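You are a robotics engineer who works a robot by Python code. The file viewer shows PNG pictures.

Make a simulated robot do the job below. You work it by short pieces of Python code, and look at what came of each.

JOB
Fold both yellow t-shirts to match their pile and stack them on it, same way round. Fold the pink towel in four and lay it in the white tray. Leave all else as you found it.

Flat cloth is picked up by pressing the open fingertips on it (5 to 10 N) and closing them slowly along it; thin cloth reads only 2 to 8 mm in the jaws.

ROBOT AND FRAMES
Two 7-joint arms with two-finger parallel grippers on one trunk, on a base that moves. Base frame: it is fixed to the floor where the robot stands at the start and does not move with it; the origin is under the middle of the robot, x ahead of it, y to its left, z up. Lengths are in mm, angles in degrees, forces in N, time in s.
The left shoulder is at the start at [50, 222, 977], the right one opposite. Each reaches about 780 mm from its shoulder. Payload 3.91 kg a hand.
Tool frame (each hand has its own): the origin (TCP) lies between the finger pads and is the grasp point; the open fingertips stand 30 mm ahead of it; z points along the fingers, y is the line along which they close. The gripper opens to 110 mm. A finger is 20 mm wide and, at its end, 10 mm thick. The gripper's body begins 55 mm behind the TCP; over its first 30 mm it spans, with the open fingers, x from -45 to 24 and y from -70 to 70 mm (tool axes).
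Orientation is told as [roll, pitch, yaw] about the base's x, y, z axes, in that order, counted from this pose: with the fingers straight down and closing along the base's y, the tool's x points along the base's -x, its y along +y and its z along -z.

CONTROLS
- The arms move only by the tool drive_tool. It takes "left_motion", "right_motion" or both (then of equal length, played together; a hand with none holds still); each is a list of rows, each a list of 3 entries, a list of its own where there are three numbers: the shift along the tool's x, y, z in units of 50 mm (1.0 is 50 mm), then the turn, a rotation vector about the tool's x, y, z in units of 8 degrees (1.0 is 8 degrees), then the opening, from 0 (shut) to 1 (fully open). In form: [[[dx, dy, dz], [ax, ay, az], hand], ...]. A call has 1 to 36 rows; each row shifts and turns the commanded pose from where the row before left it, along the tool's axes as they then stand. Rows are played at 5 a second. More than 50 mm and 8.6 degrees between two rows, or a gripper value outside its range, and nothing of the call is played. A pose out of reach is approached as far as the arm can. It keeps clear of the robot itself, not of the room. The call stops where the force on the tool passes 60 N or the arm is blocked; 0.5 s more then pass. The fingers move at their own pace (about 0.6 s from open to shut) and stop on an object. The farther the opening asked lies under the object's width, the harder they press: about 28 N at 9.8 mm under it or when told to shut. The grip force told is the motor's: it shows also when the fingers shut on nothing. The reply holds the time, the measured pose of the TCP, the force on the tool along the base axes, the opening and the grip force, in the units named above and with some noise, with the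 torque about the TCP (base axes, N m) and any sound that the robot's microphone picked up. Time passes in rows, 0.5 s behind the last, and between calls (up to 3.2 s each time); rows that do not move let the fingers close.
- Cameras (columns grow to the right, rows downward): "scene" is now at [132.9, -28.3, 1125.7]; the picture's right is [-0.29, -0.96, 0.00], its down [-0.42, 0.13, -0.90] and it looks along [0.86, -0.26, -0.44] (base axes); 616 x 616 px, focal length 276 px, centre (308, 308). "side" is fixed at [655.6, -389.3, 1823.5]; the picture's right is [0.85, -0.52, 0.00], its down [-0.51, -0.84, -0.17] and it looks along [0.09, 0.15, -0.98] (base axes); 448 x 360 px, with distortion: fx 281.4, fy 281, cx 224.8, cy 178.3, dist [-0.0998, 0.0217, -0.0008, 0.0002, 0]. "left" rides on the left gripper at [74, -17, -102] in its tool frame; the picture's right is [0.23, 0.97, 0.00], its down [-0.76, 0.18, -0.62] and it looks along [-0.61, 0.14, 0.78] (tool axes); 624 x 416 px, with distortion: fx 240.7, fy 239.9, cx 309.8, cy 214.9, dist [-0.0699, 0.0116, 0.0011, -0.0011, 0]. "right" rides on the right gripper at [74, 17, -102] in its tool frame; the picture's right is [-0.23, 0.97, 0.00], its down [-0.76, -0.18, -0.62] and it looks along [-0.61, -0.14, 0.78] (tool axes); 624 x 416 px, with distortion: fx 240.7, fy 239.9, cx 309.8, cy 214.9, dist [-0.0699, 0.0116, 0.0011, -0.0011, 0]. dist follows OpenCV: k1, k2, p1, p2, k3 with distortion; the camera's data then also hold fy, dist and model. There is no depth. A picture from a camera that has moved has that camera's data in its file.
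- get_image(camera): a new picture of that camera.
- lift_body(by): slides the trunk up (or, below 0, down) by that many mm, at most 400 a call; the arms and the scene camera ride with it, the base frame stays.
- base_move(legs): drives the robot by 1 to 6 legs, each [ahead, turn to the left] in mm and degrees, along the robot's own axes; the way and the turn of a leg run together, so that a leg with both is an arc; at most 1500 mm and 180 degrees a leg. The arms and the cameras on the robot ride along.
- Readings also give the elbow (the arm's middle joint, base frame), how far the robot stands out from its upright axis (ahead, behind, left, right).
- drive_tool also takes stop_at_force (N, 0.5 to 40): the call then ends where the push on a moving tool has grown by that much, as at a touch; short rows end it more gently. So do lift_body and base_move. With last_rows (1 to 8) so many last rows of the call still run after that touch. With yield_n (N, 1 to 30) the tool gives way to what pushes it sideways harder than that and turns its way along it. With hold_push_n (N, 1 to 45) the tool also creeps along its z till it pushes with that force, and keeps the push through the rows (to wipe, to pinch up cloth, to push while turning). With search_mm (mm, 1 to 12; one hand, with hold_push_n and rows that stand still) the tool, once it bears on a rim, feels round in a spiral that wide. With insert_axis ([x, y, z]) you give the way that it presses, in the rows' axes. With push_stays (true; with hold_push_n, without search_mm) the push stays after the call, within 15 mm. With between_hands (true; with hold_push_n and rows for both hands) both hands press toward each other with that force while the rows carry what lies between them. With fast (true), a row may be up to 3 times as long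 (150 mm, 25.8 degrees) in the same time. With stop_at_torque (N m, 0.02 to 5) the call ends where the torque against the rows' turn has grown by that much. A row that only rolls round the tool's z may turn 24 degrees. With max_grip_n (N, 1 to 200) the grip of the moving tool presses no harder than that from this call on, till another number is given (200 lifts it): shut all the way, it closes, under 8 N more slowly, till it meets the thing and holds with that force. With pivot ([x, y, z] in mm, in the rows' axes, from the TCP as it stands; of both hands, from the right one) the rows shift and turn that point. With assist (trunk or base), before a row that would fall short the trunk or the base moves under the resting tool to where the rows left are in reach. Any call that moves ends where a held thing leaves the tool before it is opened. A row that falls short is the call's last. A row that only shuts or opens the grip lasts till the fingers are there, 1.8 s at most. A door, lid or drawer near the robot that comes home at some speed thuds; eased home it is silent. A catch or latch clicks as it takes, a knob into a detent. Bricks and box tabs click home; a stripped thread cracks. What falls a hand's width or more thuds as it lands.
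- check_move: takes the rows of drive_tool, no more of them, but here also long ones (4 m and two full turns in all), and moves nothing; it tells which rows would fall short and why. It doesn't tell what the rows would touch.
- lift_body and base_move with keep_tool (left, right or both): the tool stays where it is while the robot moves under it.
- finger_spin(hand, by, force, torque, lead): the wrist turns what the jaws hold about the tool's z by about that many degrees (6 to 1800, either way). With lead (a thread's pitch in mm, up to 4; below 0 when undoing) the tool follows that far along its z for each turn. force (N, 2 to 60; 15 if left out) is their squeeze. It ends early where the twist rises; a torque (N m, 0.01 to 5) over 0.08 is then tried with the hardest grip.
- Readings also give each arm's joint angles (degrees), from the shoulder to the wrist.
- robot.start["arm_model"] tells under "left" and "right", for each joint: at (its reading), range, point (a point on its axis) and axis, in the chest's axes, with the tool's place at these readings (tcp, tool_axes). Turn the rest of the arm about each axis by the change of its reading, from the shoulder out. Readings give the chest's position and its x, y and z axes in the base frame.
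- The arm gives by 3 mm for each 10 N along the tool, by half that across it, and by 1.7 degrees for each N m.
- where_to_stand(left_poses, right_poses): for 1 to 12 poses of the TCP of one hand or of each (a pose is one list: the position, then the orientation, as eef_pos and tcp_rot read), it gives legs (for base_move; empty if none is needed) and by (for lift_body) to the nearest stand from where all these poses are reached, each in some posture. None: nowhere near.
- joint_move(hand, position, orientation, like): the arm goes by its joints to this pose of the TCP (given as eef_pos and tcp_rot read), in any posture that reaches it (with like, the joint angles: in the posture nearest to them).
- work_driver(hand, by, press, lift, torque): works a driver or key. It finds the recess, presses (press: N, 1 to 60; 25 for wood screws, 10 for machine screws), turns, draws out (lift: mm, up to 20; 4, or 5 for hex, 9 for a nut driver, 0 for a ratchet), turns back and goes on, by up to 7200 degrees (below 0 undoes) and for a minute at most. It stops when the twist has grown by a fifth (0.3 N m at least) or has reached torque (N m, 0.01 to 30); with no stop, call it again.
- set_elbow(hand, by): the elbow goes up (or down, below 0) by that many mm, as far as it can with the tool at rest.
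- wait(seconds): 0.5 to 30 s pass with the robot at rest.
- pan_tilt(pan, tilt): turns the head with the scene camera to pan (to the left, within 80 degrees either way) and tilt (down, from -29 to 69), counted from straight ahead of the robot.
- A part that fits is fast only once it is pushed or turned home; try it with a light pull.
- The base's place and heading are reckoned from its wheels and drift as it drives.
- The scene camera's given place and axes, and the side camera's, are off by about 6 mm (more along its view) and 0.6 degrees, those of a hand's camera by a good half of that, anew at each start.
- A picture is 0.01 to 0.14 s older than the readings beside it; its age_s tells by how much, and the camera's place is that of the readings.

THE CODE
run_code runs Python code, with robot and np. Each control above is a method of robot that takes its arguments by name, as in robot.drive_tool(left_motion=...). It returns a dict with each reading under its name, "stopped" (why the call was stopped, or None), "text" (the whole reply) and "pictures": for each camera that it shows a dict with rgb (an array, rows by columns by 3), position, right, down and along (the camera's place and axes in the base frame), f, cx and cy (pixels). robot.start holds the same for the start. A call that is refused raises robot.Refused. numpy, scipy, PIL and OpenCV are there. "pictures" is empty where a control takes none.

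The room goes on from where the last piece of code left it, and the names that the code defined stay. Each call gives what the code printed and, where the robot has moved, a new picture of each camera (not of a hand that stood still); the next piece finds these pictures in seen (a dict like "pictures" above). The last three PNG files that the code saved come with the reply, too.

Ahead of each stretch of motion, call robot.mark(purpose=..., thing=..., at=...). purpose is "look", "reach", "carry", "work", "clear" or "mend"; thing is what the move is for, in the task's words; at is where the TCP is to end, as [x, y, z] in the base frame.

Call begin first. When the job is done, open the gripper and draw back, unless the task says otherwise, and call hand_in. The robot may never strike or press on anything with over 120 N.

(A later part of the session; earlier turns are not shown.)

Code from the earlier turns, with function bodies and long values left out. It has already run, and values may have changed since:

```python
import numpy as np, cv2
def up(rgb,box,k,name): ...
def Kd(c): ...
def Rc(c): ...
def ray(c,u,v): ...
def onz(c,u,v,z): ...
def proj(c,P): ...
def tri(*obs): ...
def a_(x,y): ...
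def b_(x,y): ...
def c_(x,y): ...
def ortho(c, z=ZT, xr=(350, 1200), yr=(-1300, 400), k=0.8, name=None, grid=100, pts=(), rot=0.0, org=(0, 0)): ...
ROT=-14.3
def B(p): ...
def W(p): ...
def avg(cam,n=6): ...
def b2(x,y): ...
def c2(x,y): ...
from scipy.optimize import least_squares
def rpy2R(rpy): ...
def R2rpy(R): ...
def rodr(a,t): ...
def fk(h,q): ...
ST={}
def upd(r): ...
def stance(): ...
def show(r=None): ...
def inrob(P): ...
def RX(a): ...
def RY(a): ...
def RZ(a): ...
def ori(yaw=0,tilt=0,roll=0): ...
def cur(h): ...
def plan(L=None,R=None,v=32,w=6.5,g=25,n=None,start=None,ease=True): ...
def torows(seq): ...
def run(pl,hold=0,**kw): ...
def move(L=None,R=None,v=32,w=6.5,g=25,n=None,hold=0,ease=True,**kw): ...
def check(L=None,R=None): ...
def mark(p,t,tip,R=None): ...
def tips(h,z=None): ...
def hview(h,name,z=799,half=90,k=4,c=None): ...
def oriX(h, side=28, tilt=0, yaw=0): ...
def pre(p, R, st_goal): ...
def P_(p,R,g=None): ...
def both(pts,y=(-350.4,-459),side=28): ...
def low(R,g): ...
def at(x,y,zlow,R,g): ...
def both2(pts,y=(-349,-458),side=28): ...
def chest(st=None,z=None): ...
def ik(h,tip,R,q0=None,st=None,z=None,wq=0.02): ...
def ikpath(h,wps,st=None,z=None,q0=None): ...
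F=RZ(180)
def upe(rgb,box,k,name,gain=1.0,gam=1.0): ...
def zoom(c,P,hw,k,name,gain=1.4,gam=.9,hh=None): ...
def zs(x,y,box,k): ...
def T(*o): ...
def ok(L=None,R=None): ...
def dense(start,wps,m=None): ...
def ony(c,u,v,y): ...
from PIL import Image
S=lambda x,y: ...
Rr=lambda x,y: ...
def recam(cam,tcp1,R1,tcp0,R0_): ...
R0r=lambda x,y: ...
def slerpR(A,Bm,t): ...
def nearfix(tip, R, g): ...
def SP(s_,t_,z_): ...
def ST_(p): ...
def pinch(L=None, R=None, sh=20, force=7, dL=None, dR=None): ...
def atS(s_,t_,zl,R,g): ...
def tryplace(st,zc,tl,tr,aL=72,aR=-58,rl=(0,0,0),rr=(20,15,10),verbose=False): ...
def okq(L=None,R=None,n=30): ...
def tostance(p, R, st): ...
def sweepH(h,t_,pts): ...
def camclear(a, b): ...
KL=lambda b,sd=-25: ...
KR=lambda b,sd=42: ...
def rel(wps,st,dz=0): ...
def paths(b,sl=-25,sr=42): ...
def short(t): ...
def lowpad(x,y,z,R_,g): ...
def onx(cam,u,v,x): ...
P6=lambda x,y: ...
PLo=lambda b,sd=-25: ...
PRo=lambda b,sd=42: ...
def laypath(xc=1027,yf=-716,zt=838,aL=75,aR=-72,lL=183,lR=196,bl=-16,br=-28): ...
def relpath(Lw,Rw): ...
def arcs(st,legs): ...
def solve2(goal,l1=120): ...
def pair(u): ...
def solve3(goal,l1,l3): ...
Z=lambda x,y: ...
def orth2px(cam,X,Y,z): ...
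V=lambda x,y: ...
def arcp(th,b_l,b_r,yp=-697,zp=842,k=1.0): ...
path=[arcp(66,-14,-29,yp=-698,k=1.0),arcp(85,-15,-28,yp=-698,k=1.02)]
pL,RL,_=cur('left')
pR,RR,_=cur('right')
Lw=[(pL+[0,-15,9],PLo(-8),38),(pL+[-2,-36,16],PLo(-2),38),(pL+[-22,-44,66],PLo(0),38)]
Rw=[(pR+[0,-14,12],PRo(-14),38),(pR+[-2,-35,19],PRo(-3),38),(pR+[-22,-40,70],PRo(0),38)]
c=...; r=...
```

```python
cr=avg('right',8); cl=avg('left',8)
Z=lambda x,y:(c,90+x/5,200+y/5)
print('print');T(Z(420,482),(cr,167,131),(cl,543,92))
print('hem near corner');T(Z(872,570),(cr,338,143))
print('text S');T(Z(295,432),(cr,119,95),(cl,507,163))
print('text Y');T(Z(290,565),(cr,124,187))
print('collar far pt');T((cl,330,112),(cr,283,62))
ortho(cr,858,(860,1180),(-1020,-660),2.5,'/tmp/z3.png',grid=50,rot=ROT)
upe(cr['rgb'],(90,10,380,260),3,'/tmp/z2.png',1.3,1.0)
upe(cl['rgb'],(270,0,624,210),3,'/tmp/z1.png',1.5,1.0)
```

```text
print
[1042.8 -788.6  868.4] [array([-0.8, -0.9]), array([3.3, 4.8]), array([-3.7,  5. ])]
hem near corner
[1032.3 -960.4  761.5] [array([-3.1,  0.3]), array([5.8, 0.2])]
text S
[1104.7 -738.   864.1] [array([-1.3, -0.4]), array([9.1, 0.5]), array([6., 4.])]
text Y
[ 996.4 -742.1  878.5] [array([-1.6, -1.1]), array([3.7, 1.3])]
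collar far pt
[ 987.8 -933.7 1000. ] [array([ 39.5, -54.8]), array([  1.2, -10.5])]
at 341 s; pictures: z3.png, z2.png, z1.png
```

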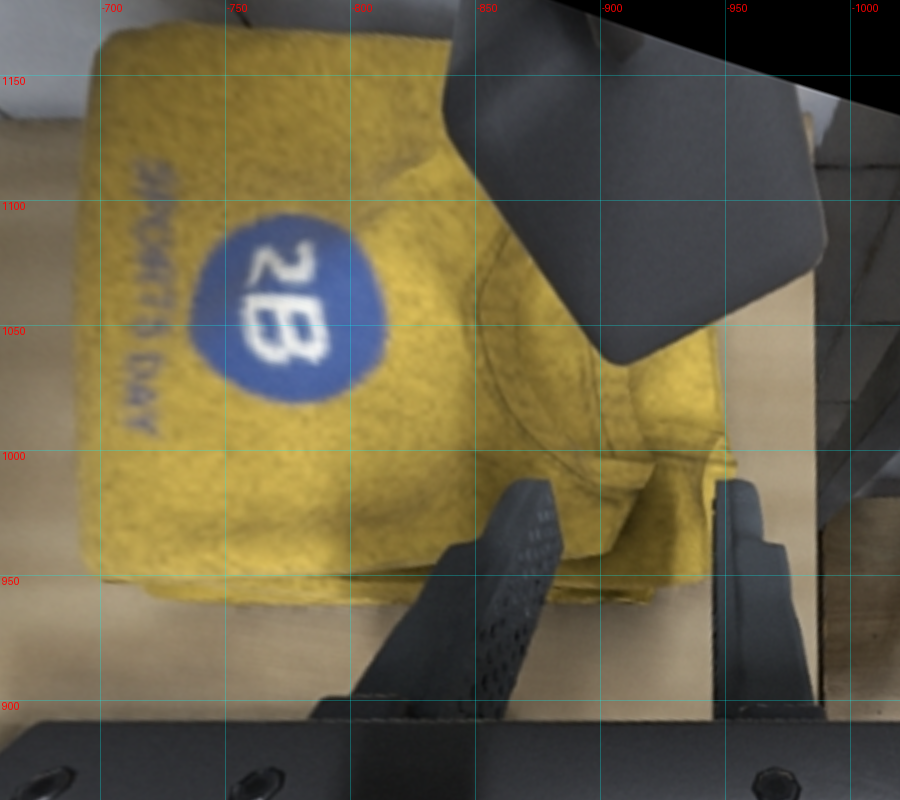

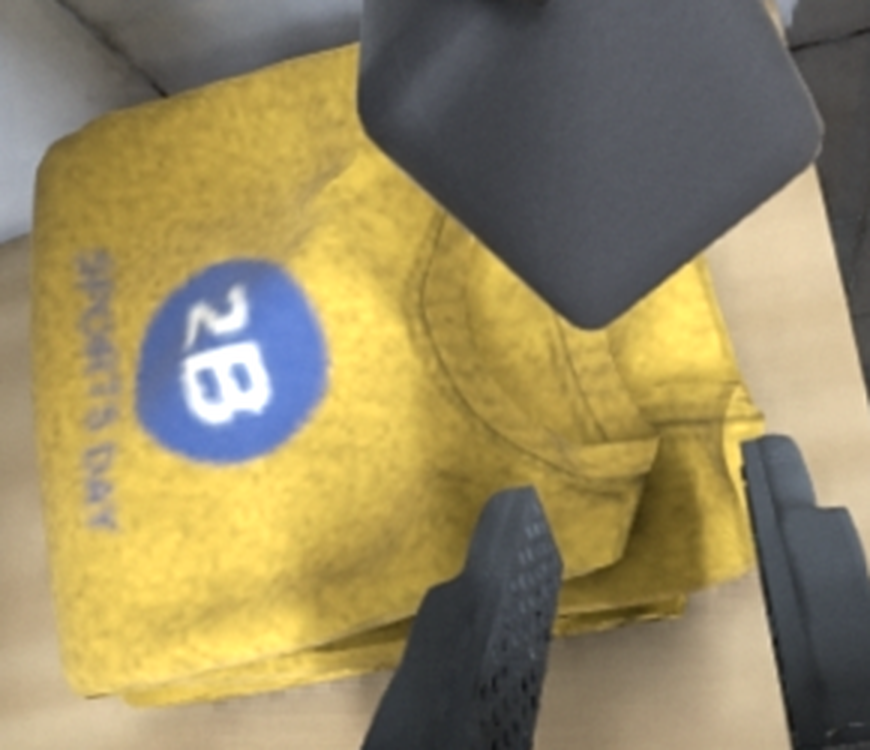

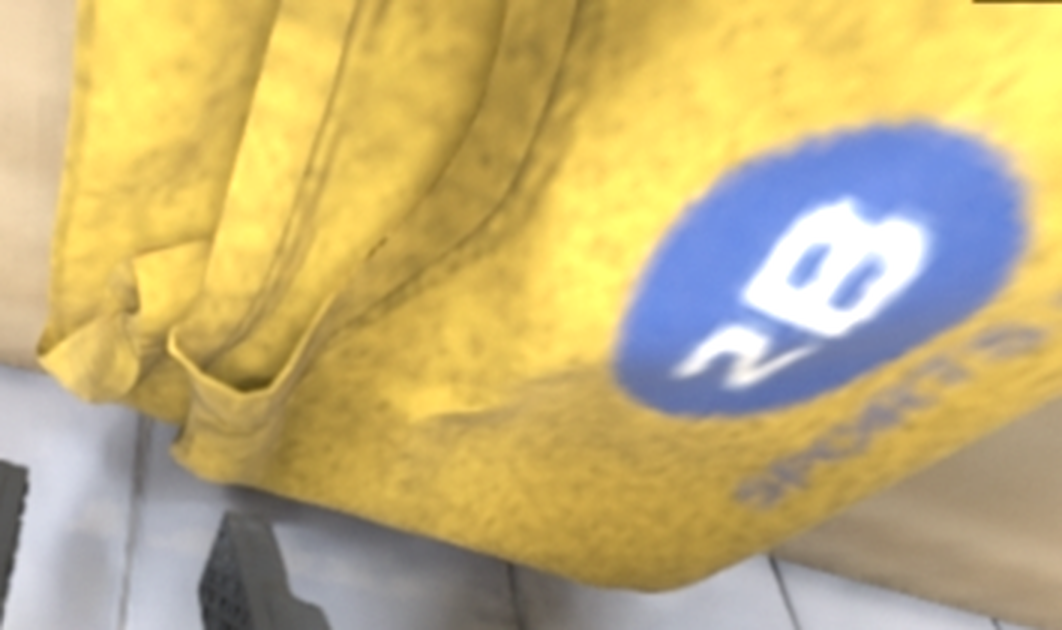

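```python
mark('reach','second yellow t-shirt',[820,-20,900],ori(0,0))
r=robot.base_move(legs=[[-220,28]]); upd(r); show(r)
st=stance()
def robp(x,y,z): s_=stance(); return RZ(s_[2])@np.array([x,y,z])+[s_[0],s_[1],0]
Lw=[(robp(430,330,1010),RZ(st[2])@ori(0,15),50)]; Rw=[(robp(420,-300,1010),RZ(st[2])@ori(0,15)@F,50)]
print(Lw[0][0],Rw[0][0],ok(Lw,Rw))
goal=np.array([350,-170,20.])
for l3 in (100,200,300):
    legs=solve3(goal,0,l3); P=arcs(stance(),legs); print(legs,P[:,0].max().round(),P[40].round())
```

```text
t 343.1 stop None stance [ 201.  -795.9    5. ] chest z 1108.5
  left p [ 848.9 -560.2  951.8] rpyB [ -0.2 -24.6  27.8] F [2.  0.1 0.3] gap 38.0 gf 0.0 elb [ 514.5 -483.9 1152. ] q [ 100.   15. -110.   50.  -93.   70. -120.]
  right p [ 715.2 -637.2  951.5] rpyB [   0.3   41.9 -152. ] F [-1.  -0.8  1.8] gap 38.4 gf 0.0 elb [ 542.3 -949.5 1216. ] q [ 113.   -4. -121.   85. -109.   46.   82.]
check: every row is in reach
[ 600.6 -429.7 1010. ] [  645.6 -1058.2  1010. ] True
[[0, 75.9], [559, 0], [100, -60.9]] 350.0 [ 290. -239.   78.]
[[0, 80.8], [476, 0], [200, -65.8]] 350.0 [ 237. -311.   83.]
[[0, 86.4], [394, 0], [300, -71.4]] 350.0 [ 191. -387.   88.]
at 343 s; pictures: scene, right, left, side
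```

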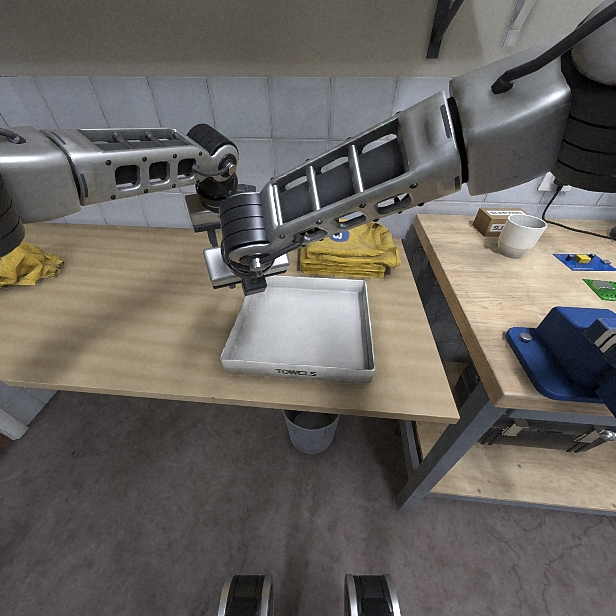

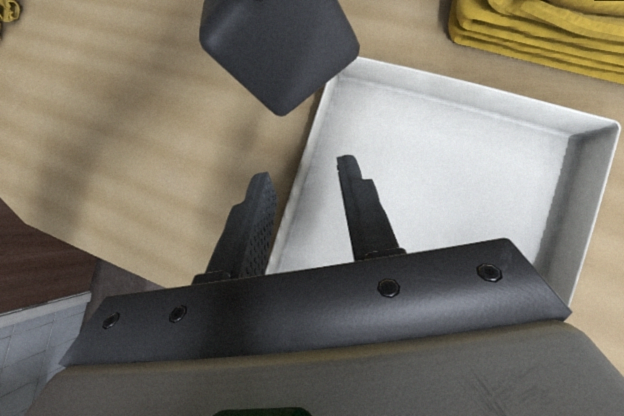

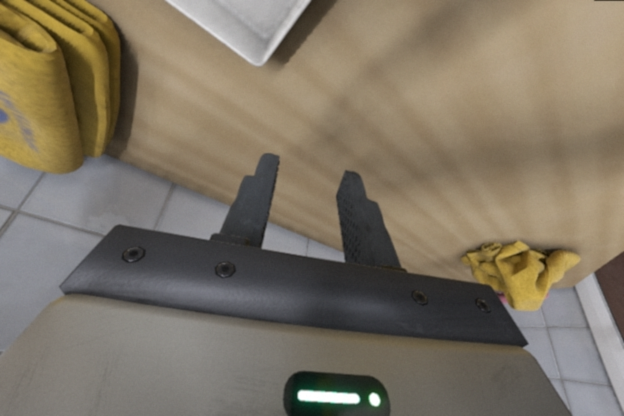

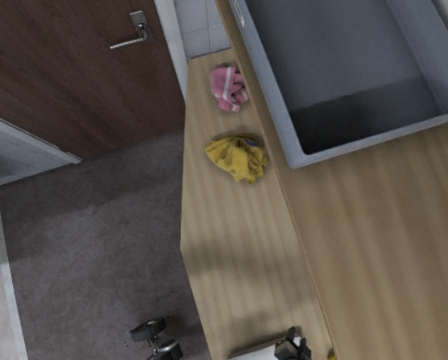

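```python
Lw=[(robp(440,300,1015),RZ(st[2])@ori(0,15),50)]; Rw=[(robp(420,-230,1015),RZ(st[2])@ori(0,15)@F,50)]
if ok(Lw,Rw):
    r=move(Lw,Rw,v=42,w=7)
    legs=solve3(goal,0,130); print(legs)
    r=robot.base_move(legs=legs); upd(r); show(r)
    c=avg('scene',8)
```

```text
check: every row is in reach
t 346.7 stop None stance [ 201.8 -795.6    4.9] chest z 1108.3
  left p [ 605.8 -459.  1043.7] rpyB [  0.2 -15.    5.1] F [1.8 0.8 0.1] gap 50.0 gf 0.1 elb [ 327.1 -295.4 1183. ] q [ 124.   65. -108.  112.  -83.   87. -135.]
  right p [ 632.  -989.3 1043.7] rpyB [   0.1   14.9 -175. ] F [1.6 0.  1.6] gap 48.3 gf 0.1 elb [  419.9 -1230.4  1244. ] q [ 140.   54. -125.  118.  -75.   76.   56.]
  tip left [ 613.6 -458.2 1014.7] err [ 0.4  0.5 -0.3] ang 0.2 rows 11
  tip right [ 639.7 -988.7 1014.7] err [ 0.3 -0.3 -0.3] ang 0.1 rows 11
["left joints allow a turn about the tool's z of: [30.0, -310.0]", "right joints allow a turn about the tool's z of: [120.0, -230.0]", 'stops so far: 1']
[[0, 432.5], [628, 0], [130, -417.4]]
Traceback (most recent call last):
  File "code143", line 5, in <module>
    r=robot.base_move(legs=legs); upd(r); show(r)
Refused: 432.5 is not a number from -180 to 180
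at 347 s; pictures: scene, right, left, side
```

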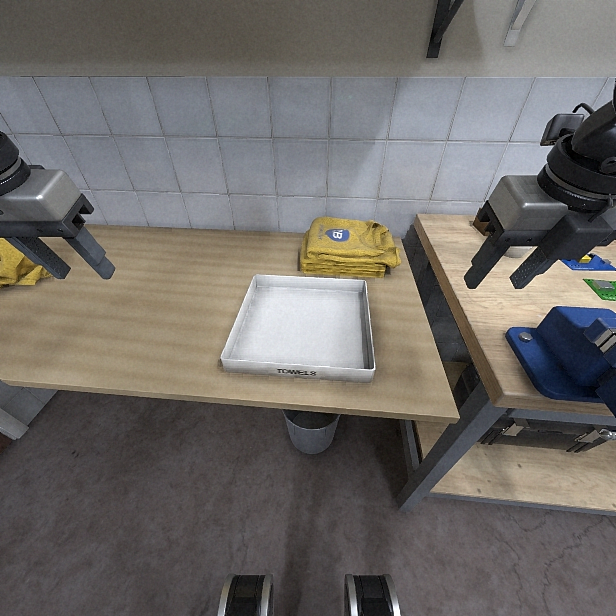

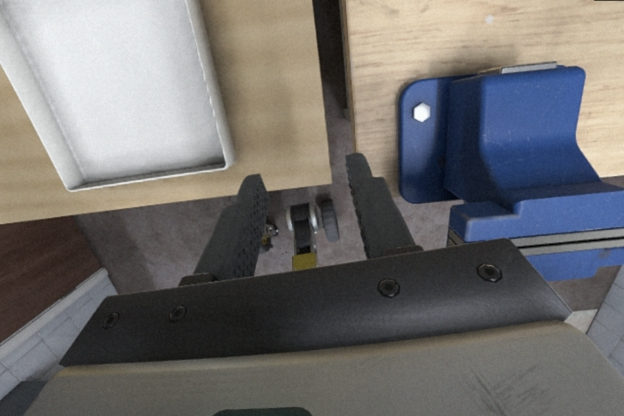

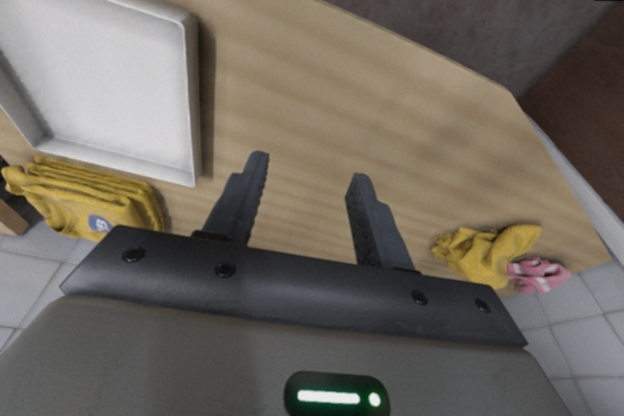

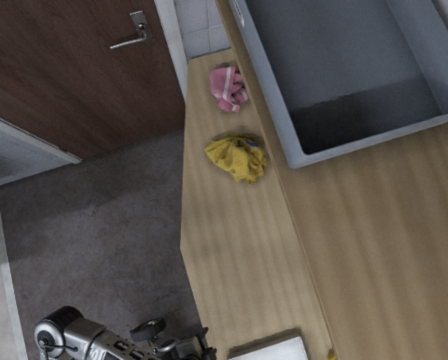

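```python
c=avg('scene',8); upe(c['rgb'],(285,200,415,295),7,'/tmp/z1.png',1.4,1.0)
def solve3(goal,l1,l3,back=False):
    st=stance(); d=np.array(goal[:2])-st[:2]; a0=np.degrees(np.arctan2(d[1],d[0]))+(180 if back else 0); a0=(a0-st[2]+180)%360-180
    f=lambda v:arcs(st,[(l1,v[0]),(v[1],0),(l3,goal[2]-st[2]-v[0])])[-1,:2]-goal[:2]
    v=least_squares(f,[a0,(np.linalg.norm(d)-abs(l1)-abs(l3))*(-1 if back else 1)],bounds=([a0-70,-1500],[a0+70,1500])).x
    return [[l1,round(float(v[0]),1)],[round(float(v[1])),0],[l3,round(float(goal[2]-st[2]-v[0]),1)]]
goal=np.array([345,-145,20.])
legs=solve3(goal,0,130); print(legs, arcs(stance(),legs)[-1])
r=robot.base_move(legs=legs); upd(r); show(r)
c=avg('scene',8)
```

```text
[[0, 78.3], [558, 0], [130, -63.2]] [ 344.6 -144.7   20. ]
t 356.2 stop None stance [ 347.2 -153.6   20.7] chest z 1108.3
  left p [ 644.6  275.6 1043.9] rpyB [  0.2 -15.   20.8] F [1.7 1.1 0.1] gap 50.0 gf 0.0 elb [ 332.8  358.3 1183. ] q [ 124.   65. -108.  112.  -83.   87. -135.]
  right p [ 812.8 -226.5 1044.3] rpyB [   0.1   14.9 -159.3] F [ 1.4 -2.  -0.5] gap 48.3 gf 0.2 elb [ 673.5 -516.7 1244. ] q [ 140.   54. -125.  118.  -75.   77.   56.]
at 356 s; pictures: scene, right, left, side, z1.png
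```

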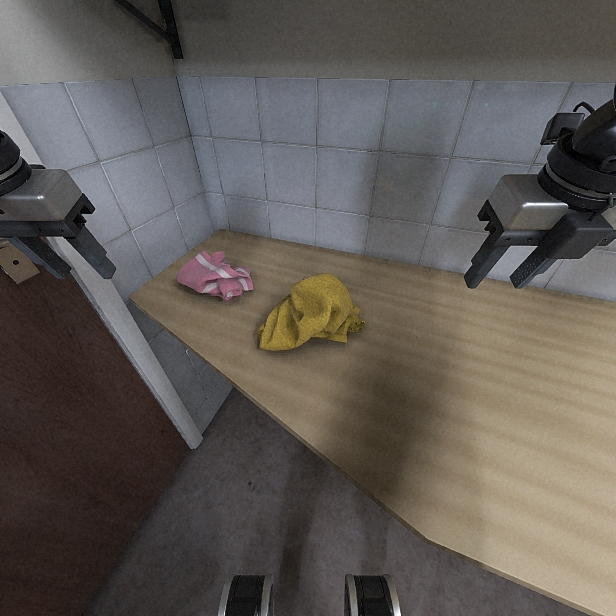

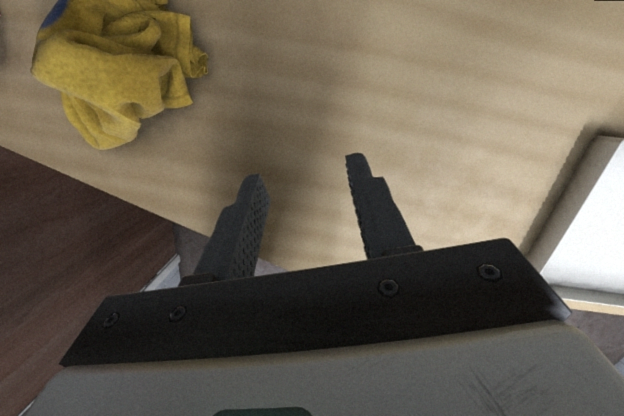

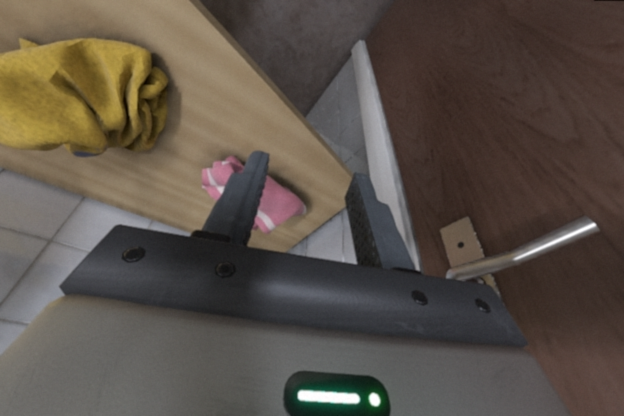

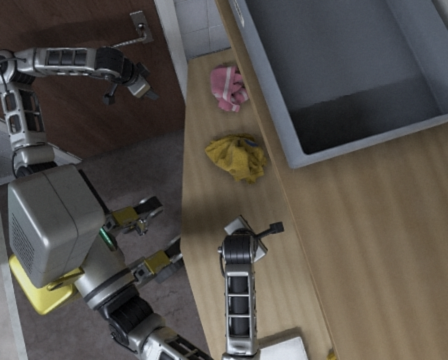

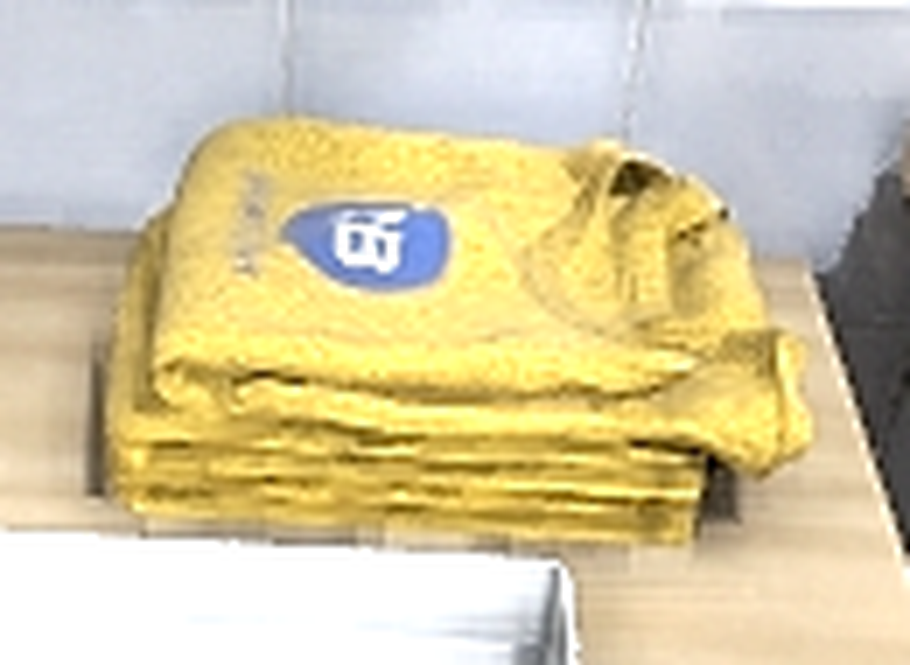

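```python
c=avg('scene',16); cr=avg('right',12); cl=avg('left',12); cs=avg('side',16)
upe(c['rgb'],(250,265,375,360),8,'/tmp/z1.png',1.8,1.0)
upe(cr['rgb'],(20,0,220,160),5,'/tmp/z2.png',1.8,1.0)
upe(cl['rgb'],(0,25,190,170),5,'/tmp/z3.png',1.8,1.0)
for u,v,z in ((430,540,800),(130,298,800),(610,616,800)): print(B(onz(c,u,v,z)))
```

```text
[ 572.7 -226.1  800. ]
[792.8 475.6 800. ]
[ 574.6 -404.4  800. ]
at 356 s; pictures: z1.png, z2.png, z3.png
```

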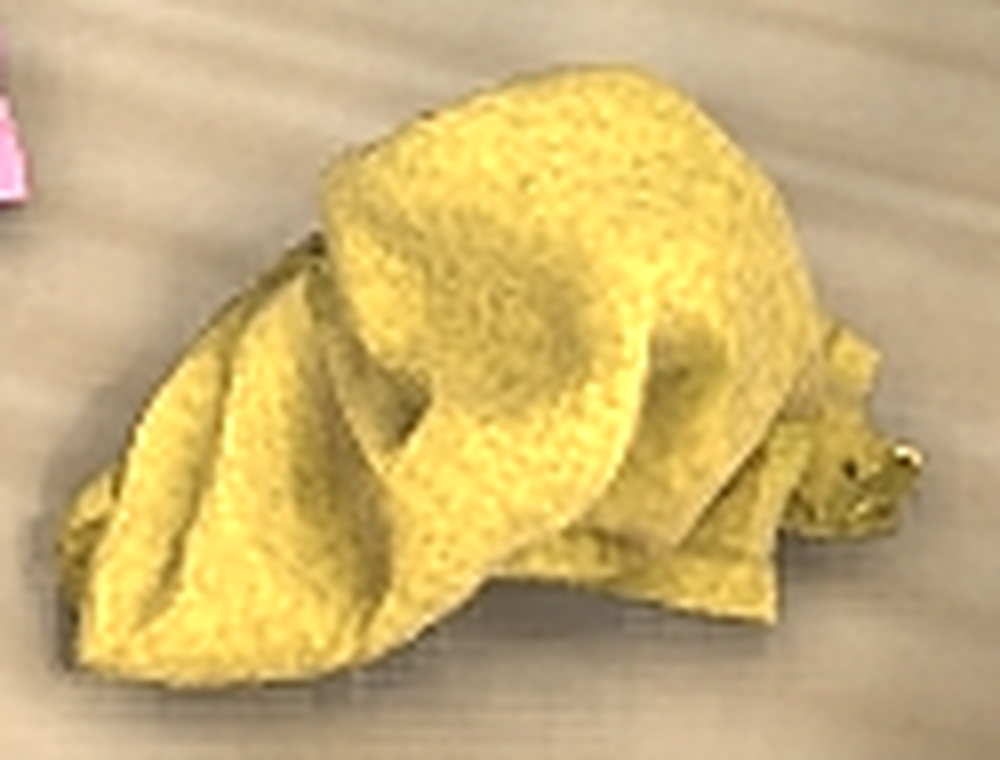

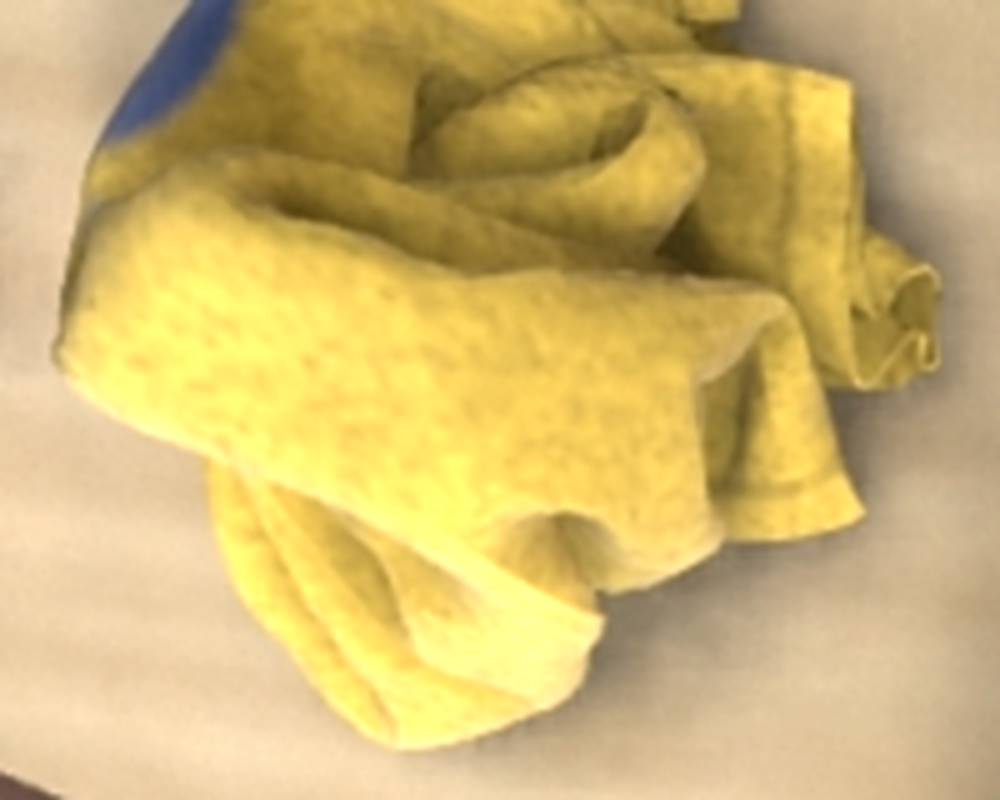

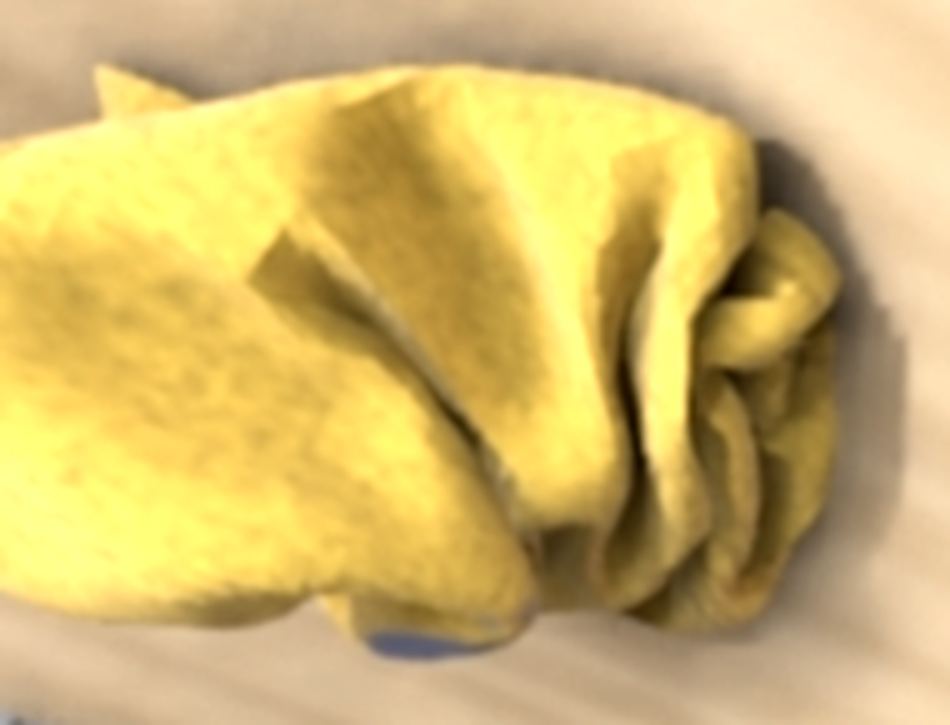

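```python
S=lambda x,y:(c,250+x/8,265+y/8); Rr=lambda x,y:(cr,20+x/5,y/5)
print('corner');T(S(775,622),Rr(863,513))
print('ridge top');T(S(790,425),Rr(780,297))
print('hem left');T(S(640,597),Rr(722,543))
print('bulge low');T(S(660,552),Rr(722,535))
print('cuff');T(S(880,352),Rr(850,83))
print('cuff2');T(S(915,458),Rr(935,275))
upe(cs['rgb'],(195,125,280,195),11,'/tmp/z1.png',1.6,1.0)
ortho(cr,815,(740,1020),(-120,170),3,'/tmp/z2.png',grid=50,rot=ROT)
```

```text
corner
[843.6 -47.  801.8] [array([-2.2, -2.5]), array([4.8, 2.3])]
ridge top
[894.4 -36.4 822.1] [array([-1.8, -2.2]), array([5. , 2.7])]
hem left
[831.1 -13.2 813.5] [array([-2.6, -3.3]), array([6.4, 2.8])]
bulge low
[835.1 -18.2 825.3] [array([-1.9, -2.3]), array([4.6, 2. ])]
cuff
[945.4 -50.6 810.2] [array([-1.9, -2.3]), array([5.4, 3.5])]
cuff2
[905.6 -70.2 809.4] [array([-1.6, -1.6]), array([3.7, 2.1])]
at 356 s; pictures: z1.png, z2.png
```

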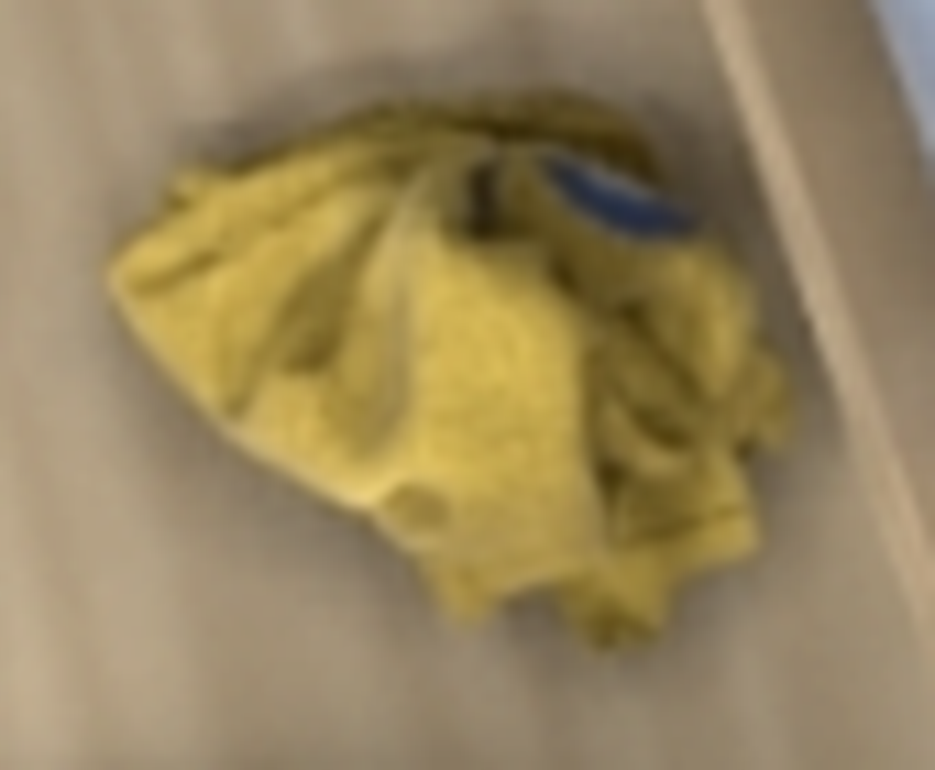

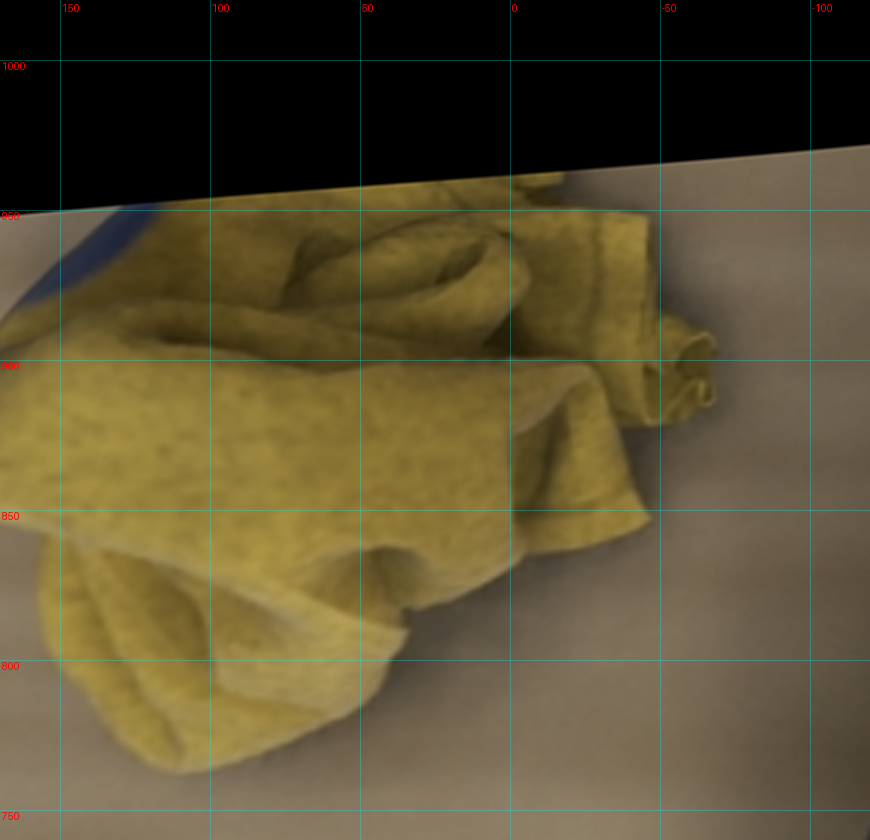

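```python
G1=oriX('right',30,0,10)
Rw=[([835,-120,930],slerpR(cur('right')[1],G1,.6),44),([853,-44,850],G1,38)]
if ok(None,Rw):
    mark('reach','second yellow t-shirt',[856,-30,806],G1)
    r=move(None,Rw,v=36,w=7.5)
    cr=hview('right','/tmp/z1.png',z=808,half=80,k=5)
    upe(cr['rgb'],(170,0,470,250),3,'/tmp/z2.png',1.6,1.0)
```

```text
check: every row is in reach
t 359.1 stop None stance [ 347.3 -153.6   20.7] chest z 1108.1
  left p [ 644.7  275.5 1043.9] rpyB [  0.2 -15.   20.7] F [1.1 1.1 0.3] gap 50.0 gf 0.1 elb [ 332.8  358.3 1183. ] q [ 124.   65. -107.  112.  -83.   87. -135.]
  right p [855.1 -58.8 875.5] rpyB [ -0.2  30.  -80. ] F [ 0.3 -2.2 -0.7] gap 38.4 gf 0.0 elb [ 762.  -406.4 1122. ] q [  95.   36. -110.   88.  -66.   48.  -39.]
  tip right [852.4 -44.1 849.5] err [-0.6 -0.1 -0.5] ang 0.2 rows 12
["right joints allow a turn about the tool's z of: [240.0, -130.0]", 'stops so far: 1']
at 359 s; pictures: scene, right, side, z1.png, z2.png
```

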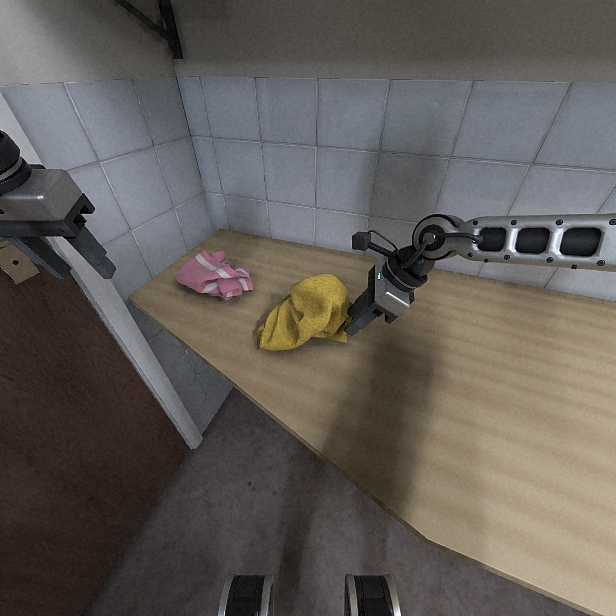

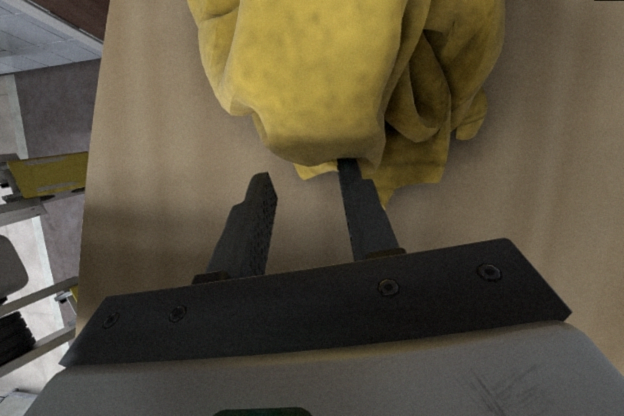

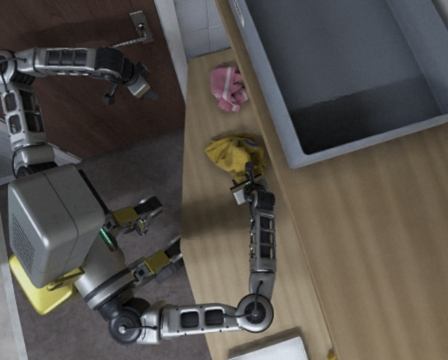

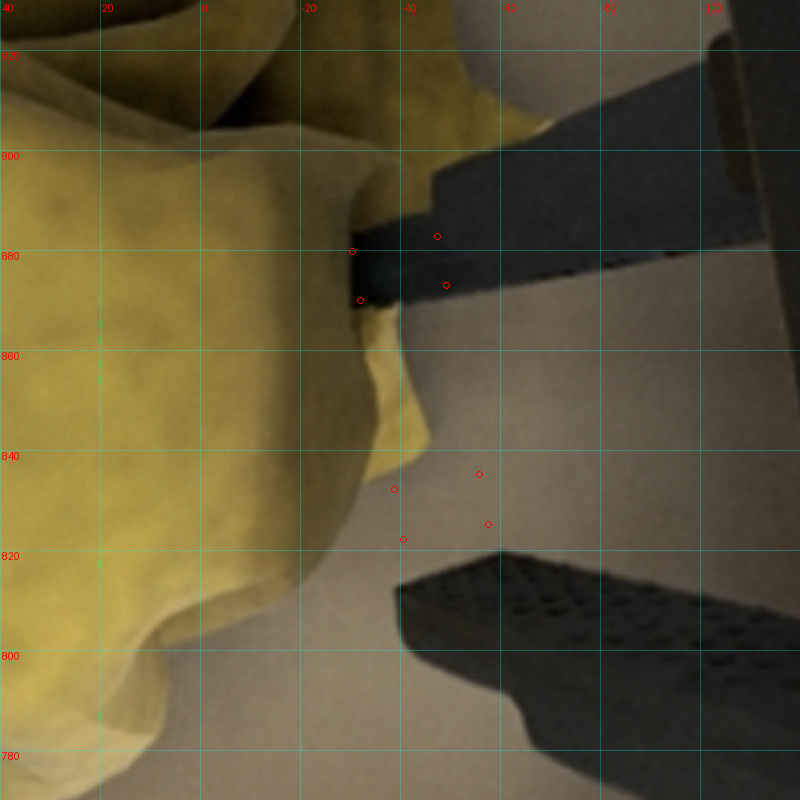

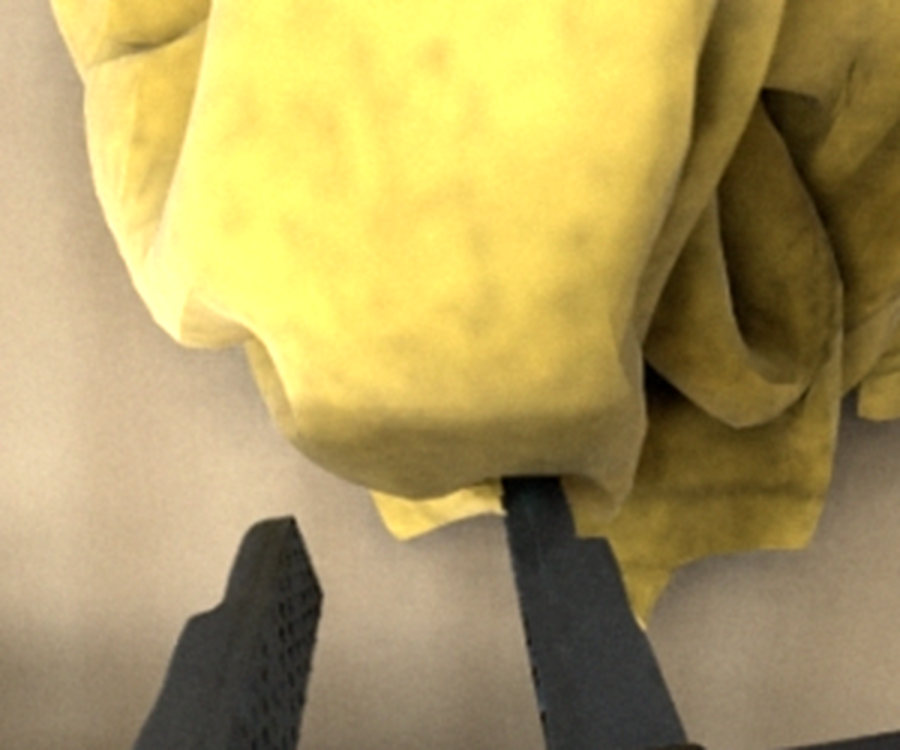

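```python
G1=oriX('right',40,0,10)
if ok(None,[at(848,-50,818,G1,34),at(848,-28,803,G1,34)]):
    r=move(None,[at(848,-52,822,G1,34)],v=16)
    mark('work','second yellow t-shirt',[862,-26,808],G1)
    r=pinch(None,(847,-30,802,G1,34),sh=14,dR=RZ(10)@np.array([1.,0,0]))
    cr=avg('right',3); upe(cr['rgb'],(170,0,470,250),3,'/tmp/z2.png',1.6,1.0)
```

```text
check: every row is in reach
t 360.7 stop None stance [ 347.3 -153.6   20.7] chest z 1108.1
  left p [ 644.7  275.5 1043.9] rpyB [  0.2 -15.   20.8] F [1.2 0.9 0.2] gap 50.0 gf 0.1 elb [ 332.8  358.3 1183. ] q [ 124.   65. -107.  112.  -83.   87. -135.]
  right p [851.2 -71.4 851.5] rpyB [  0.   39.8 -79.9] F [-0.4 -0.5 -0.6] gap 34.4 gf 0.1 elb [ 752.7 -438.7 1087. ] q [  86.   43. -105.   89.  -62.   41.  -50.]
  tip right [847.8 -52.5 828.5] err [-0.2 -0.5  0. ] ang 0.2 rows 3
["right joints allow a turn about the tool's z of: [260.0, -130.0]", 'stops so far: 1']
t 361.8 stop None stance [ 347.3 -153.6   20.7] chest z 1108.1
  left p [ 644.8  275.4 1044. ] rpyB [  0.2 -15.   20.7] F [1.2 0.7 0.2] gap 50.0 gf 0.1 elb [ 332.8  358.3 1183. ] q [ 124.   65. -107.  112.  -83.   87. -135.]
  right p [849.9 -48.9 836.3] rpyB [  0.3  40.1 -80. ] F [ 1.  -2.6 -0.7] gap 34.4 gf 0.1 elb [ 757.7 -417.8 1078. ] q [  84.   38. -105.   86.  -63.   39.  -49.]
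  tip right [846.7 -29.8 813.4] err [-0.3  0.2  0.9] ang 0.3 rows 3
["right joints allow a turn about the tool's z of: [260.0, -130.0]", 'stops so far: 1']
t 363.3 stop None stance [ 347.3 -153.6   20.7] chest z 1108.2
  left p [ 644.2  275.1 1044.2] rpyB [  0.2 -15.   20.7] F [1.2 0.7 0.4] gap 50.0 gf 0.0 elb [ 332.8  358.3 1183. ] q [ 124.   65. -107.  112.  -83.   87. -135.]
  right p [851.3 -45.5 831.1] rpyB [  0.5  40.5 -80. ] F [-1.1 -3.6  5.3] gap 34.0 gf 0.1 elb [ 758.9 -414.4 1073. ] q [  83.   38. -105.   85.  -63.   38.  -50.]
  tip right [848.2 -26.3 808.3] err [ 1.2  3.7 -0.1] ang 0.7 rows 6
['left_mean force: [1.32, 0.47, 0.37]', 'right_mean force: [-1.8, -2.62, 3.78]', "right joints allow a turn about the tool's z of: [260.0, -120.0]", 'stops so far: 1']
t 365.7 stop None stance [ 347.3 -153.6   20.7] chest z 1108.2
  left p [ 643.9  275.2 1044.3] rpyB [  0.2 -15.   20.7] F [1.2 0.7 0.2] gap 50.0 gf 0.1 elb [ 332.8  358.3 1183. ] q [ 124.   65. -107.  112.  -83.   87. -135.]
  right p [862.7 -41.3 831.3] rpyB [  0.3  40.5 -80.1] F [-4.3 -3.7  7.2] gap 3.2 gf 4.1 elb [ 759.8 -405.9 1069. ] q [  82.   36. -103.   81.  -61.   40.  -52.]
  tip right [859.5 -22.1 808.5] err [-2.5  1.8  0.2] ang 0.2 rows 11
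['left_mean force: [1.37, 0.43, 0.31]', 'right_mean force: [-5.1, -2.31, 7.2]', "right joints allow a turn about the tool's z of: [260.0, -120.0]", 'stops so far: 1']
at 366 s; pictures: scene, right, side, z2.png
```

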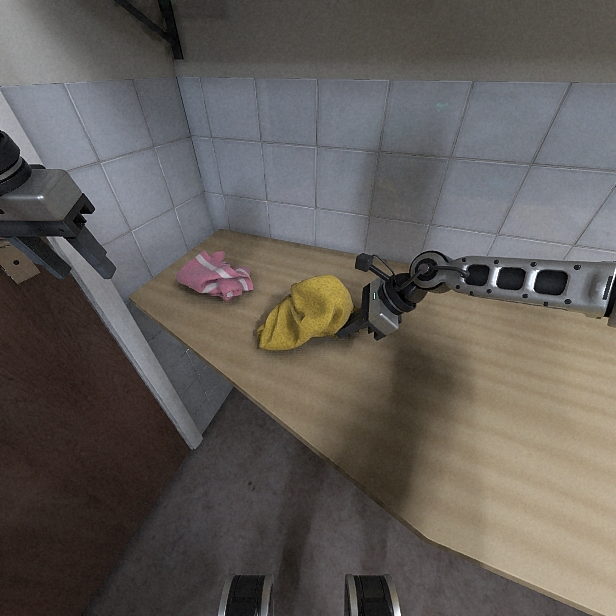

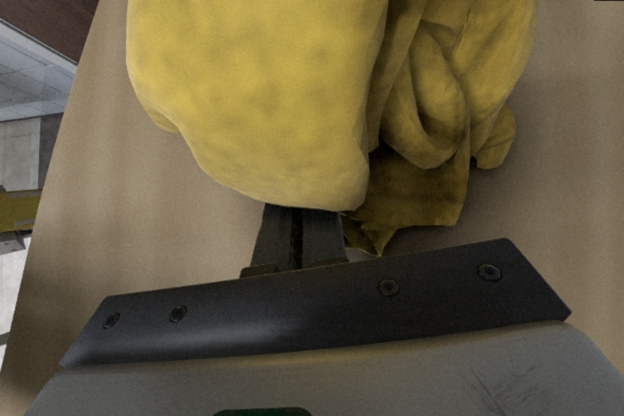

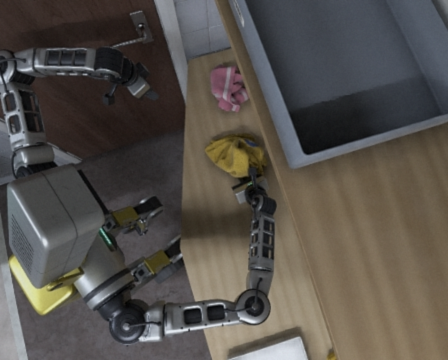

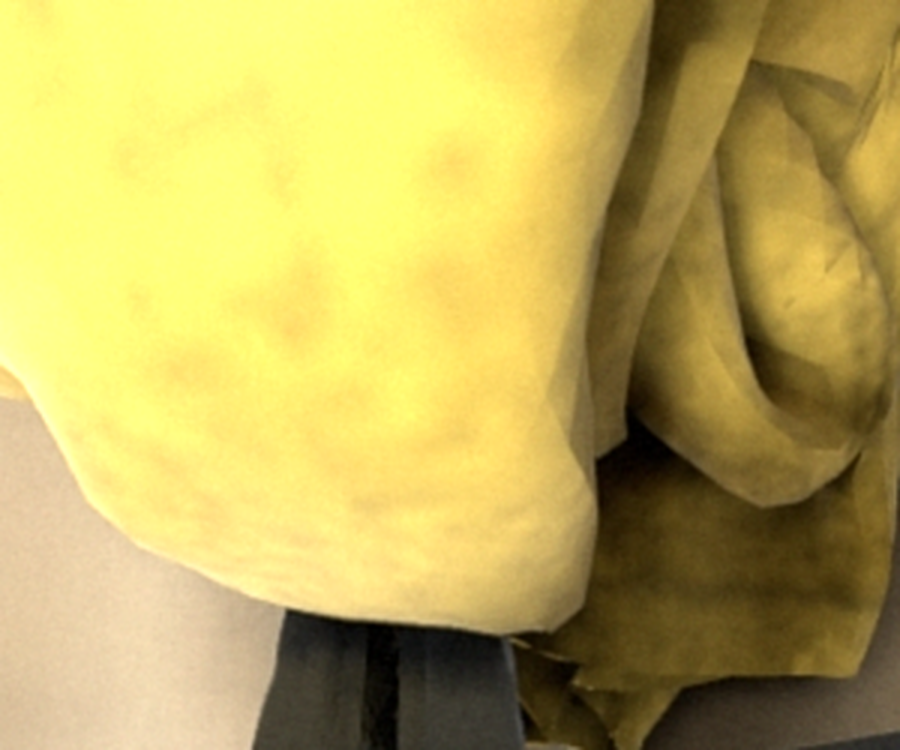

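```python
G2=oriX('right',55,10,20)
Rw=[([852,-62,842],G1,0),([800,-100,960],oriX('right',48,5,15),0),([725,-40,1160],G2,0)]
goal=np.array([95,-325,0.])
for l1,l3 in ((-100,-100),(-150,-120),(-60,-150)):
    legs=solve3(goal,l1,l3,back=True); print(legs,arcs(stance(),legs)[-1])
if ok(None,Rw):
    mark('carry','second yellow t-shirt',[500,-330,1160],G2)
    r=move(None,Rw,v=30)
```

```text
[[-100, 24.6], [-112, 0], [-100, -45.3]] [  95.4 -324.8    0. ]
[[-150, 30.5], [-44, 0], [-120, -51.2]] [  95.1 -325.     0. ]
[[-60, 27.4], [-105, 0], [-150, -48.1]] [  95.1 -324.7    0. ]
check: every row is in reach
t 369.5 stop None stance [ 347.3 -153.6   20.7] chest z 1107.9
  left p [ 644.9  275.4 1044. ] rpyB [  0.2 -15.   20.7] F [1.1 0.9 0.8] gap 50.0 gf 0.1 elb [ 332.8  358.3 1183. ] q [ 124.   65. -107.  112.  -83.   87. -135.]
  right p [ 732.4  -62.9 1172.2] rpyB [ 16.3  53.4 -56.3] F [-0.2 -3.3 -3.8] gap 3.0 gf 3.2 elb [ 720.9 -483.9 1191. ] q [114.  51. -85. 110. -47.  55. -35.]
  tip right [ 726.6  -39.  1155. ] err [ 1.6  1.  -5. ] ang 0.7 rows 15
["right joints allow a turn about the tool's z of: [250.0, -150.0]", 'stops so far: 1']
at 370 s; pictures: scene, right, side
```

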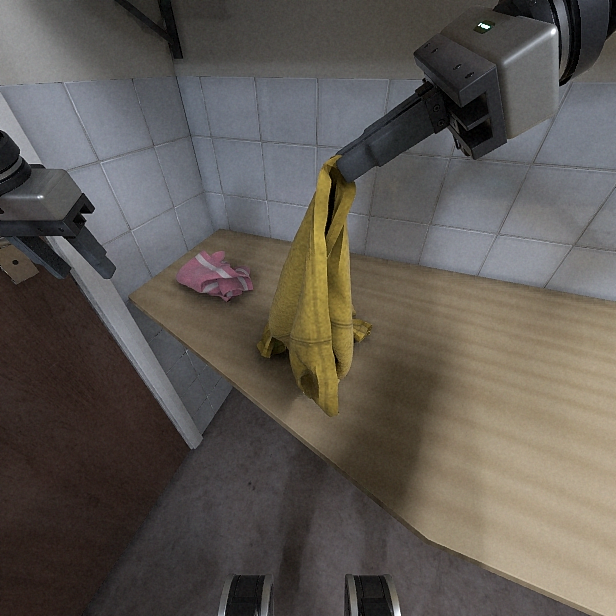

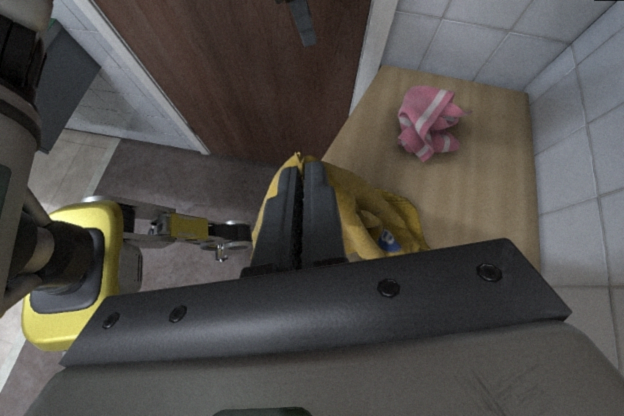

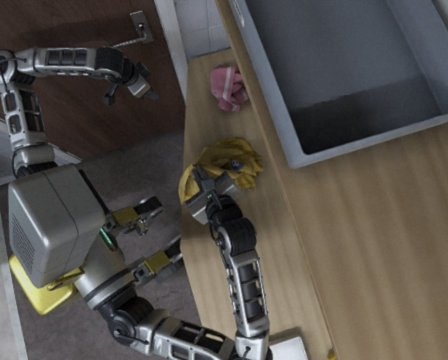

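```python
c=avg('scene',12); cl=avg('left',6)
upe(c['rgb'],(250,145,390,300),6,'/tmp/z1.png',1.7,1.0)
upe(c['rgb'],(250,275,390,425),6,'/tmp/z2.png',1.7,1.0)
Image.fromarray(np.clip(cl['rgb']*1.2,0,255).astype('uint8')).resize((1040,693),Image.LANCZOS).save('/tmp/z3.png')
```

```text
at 371 s; pictures: z1.png, z2.png, z3.png
```

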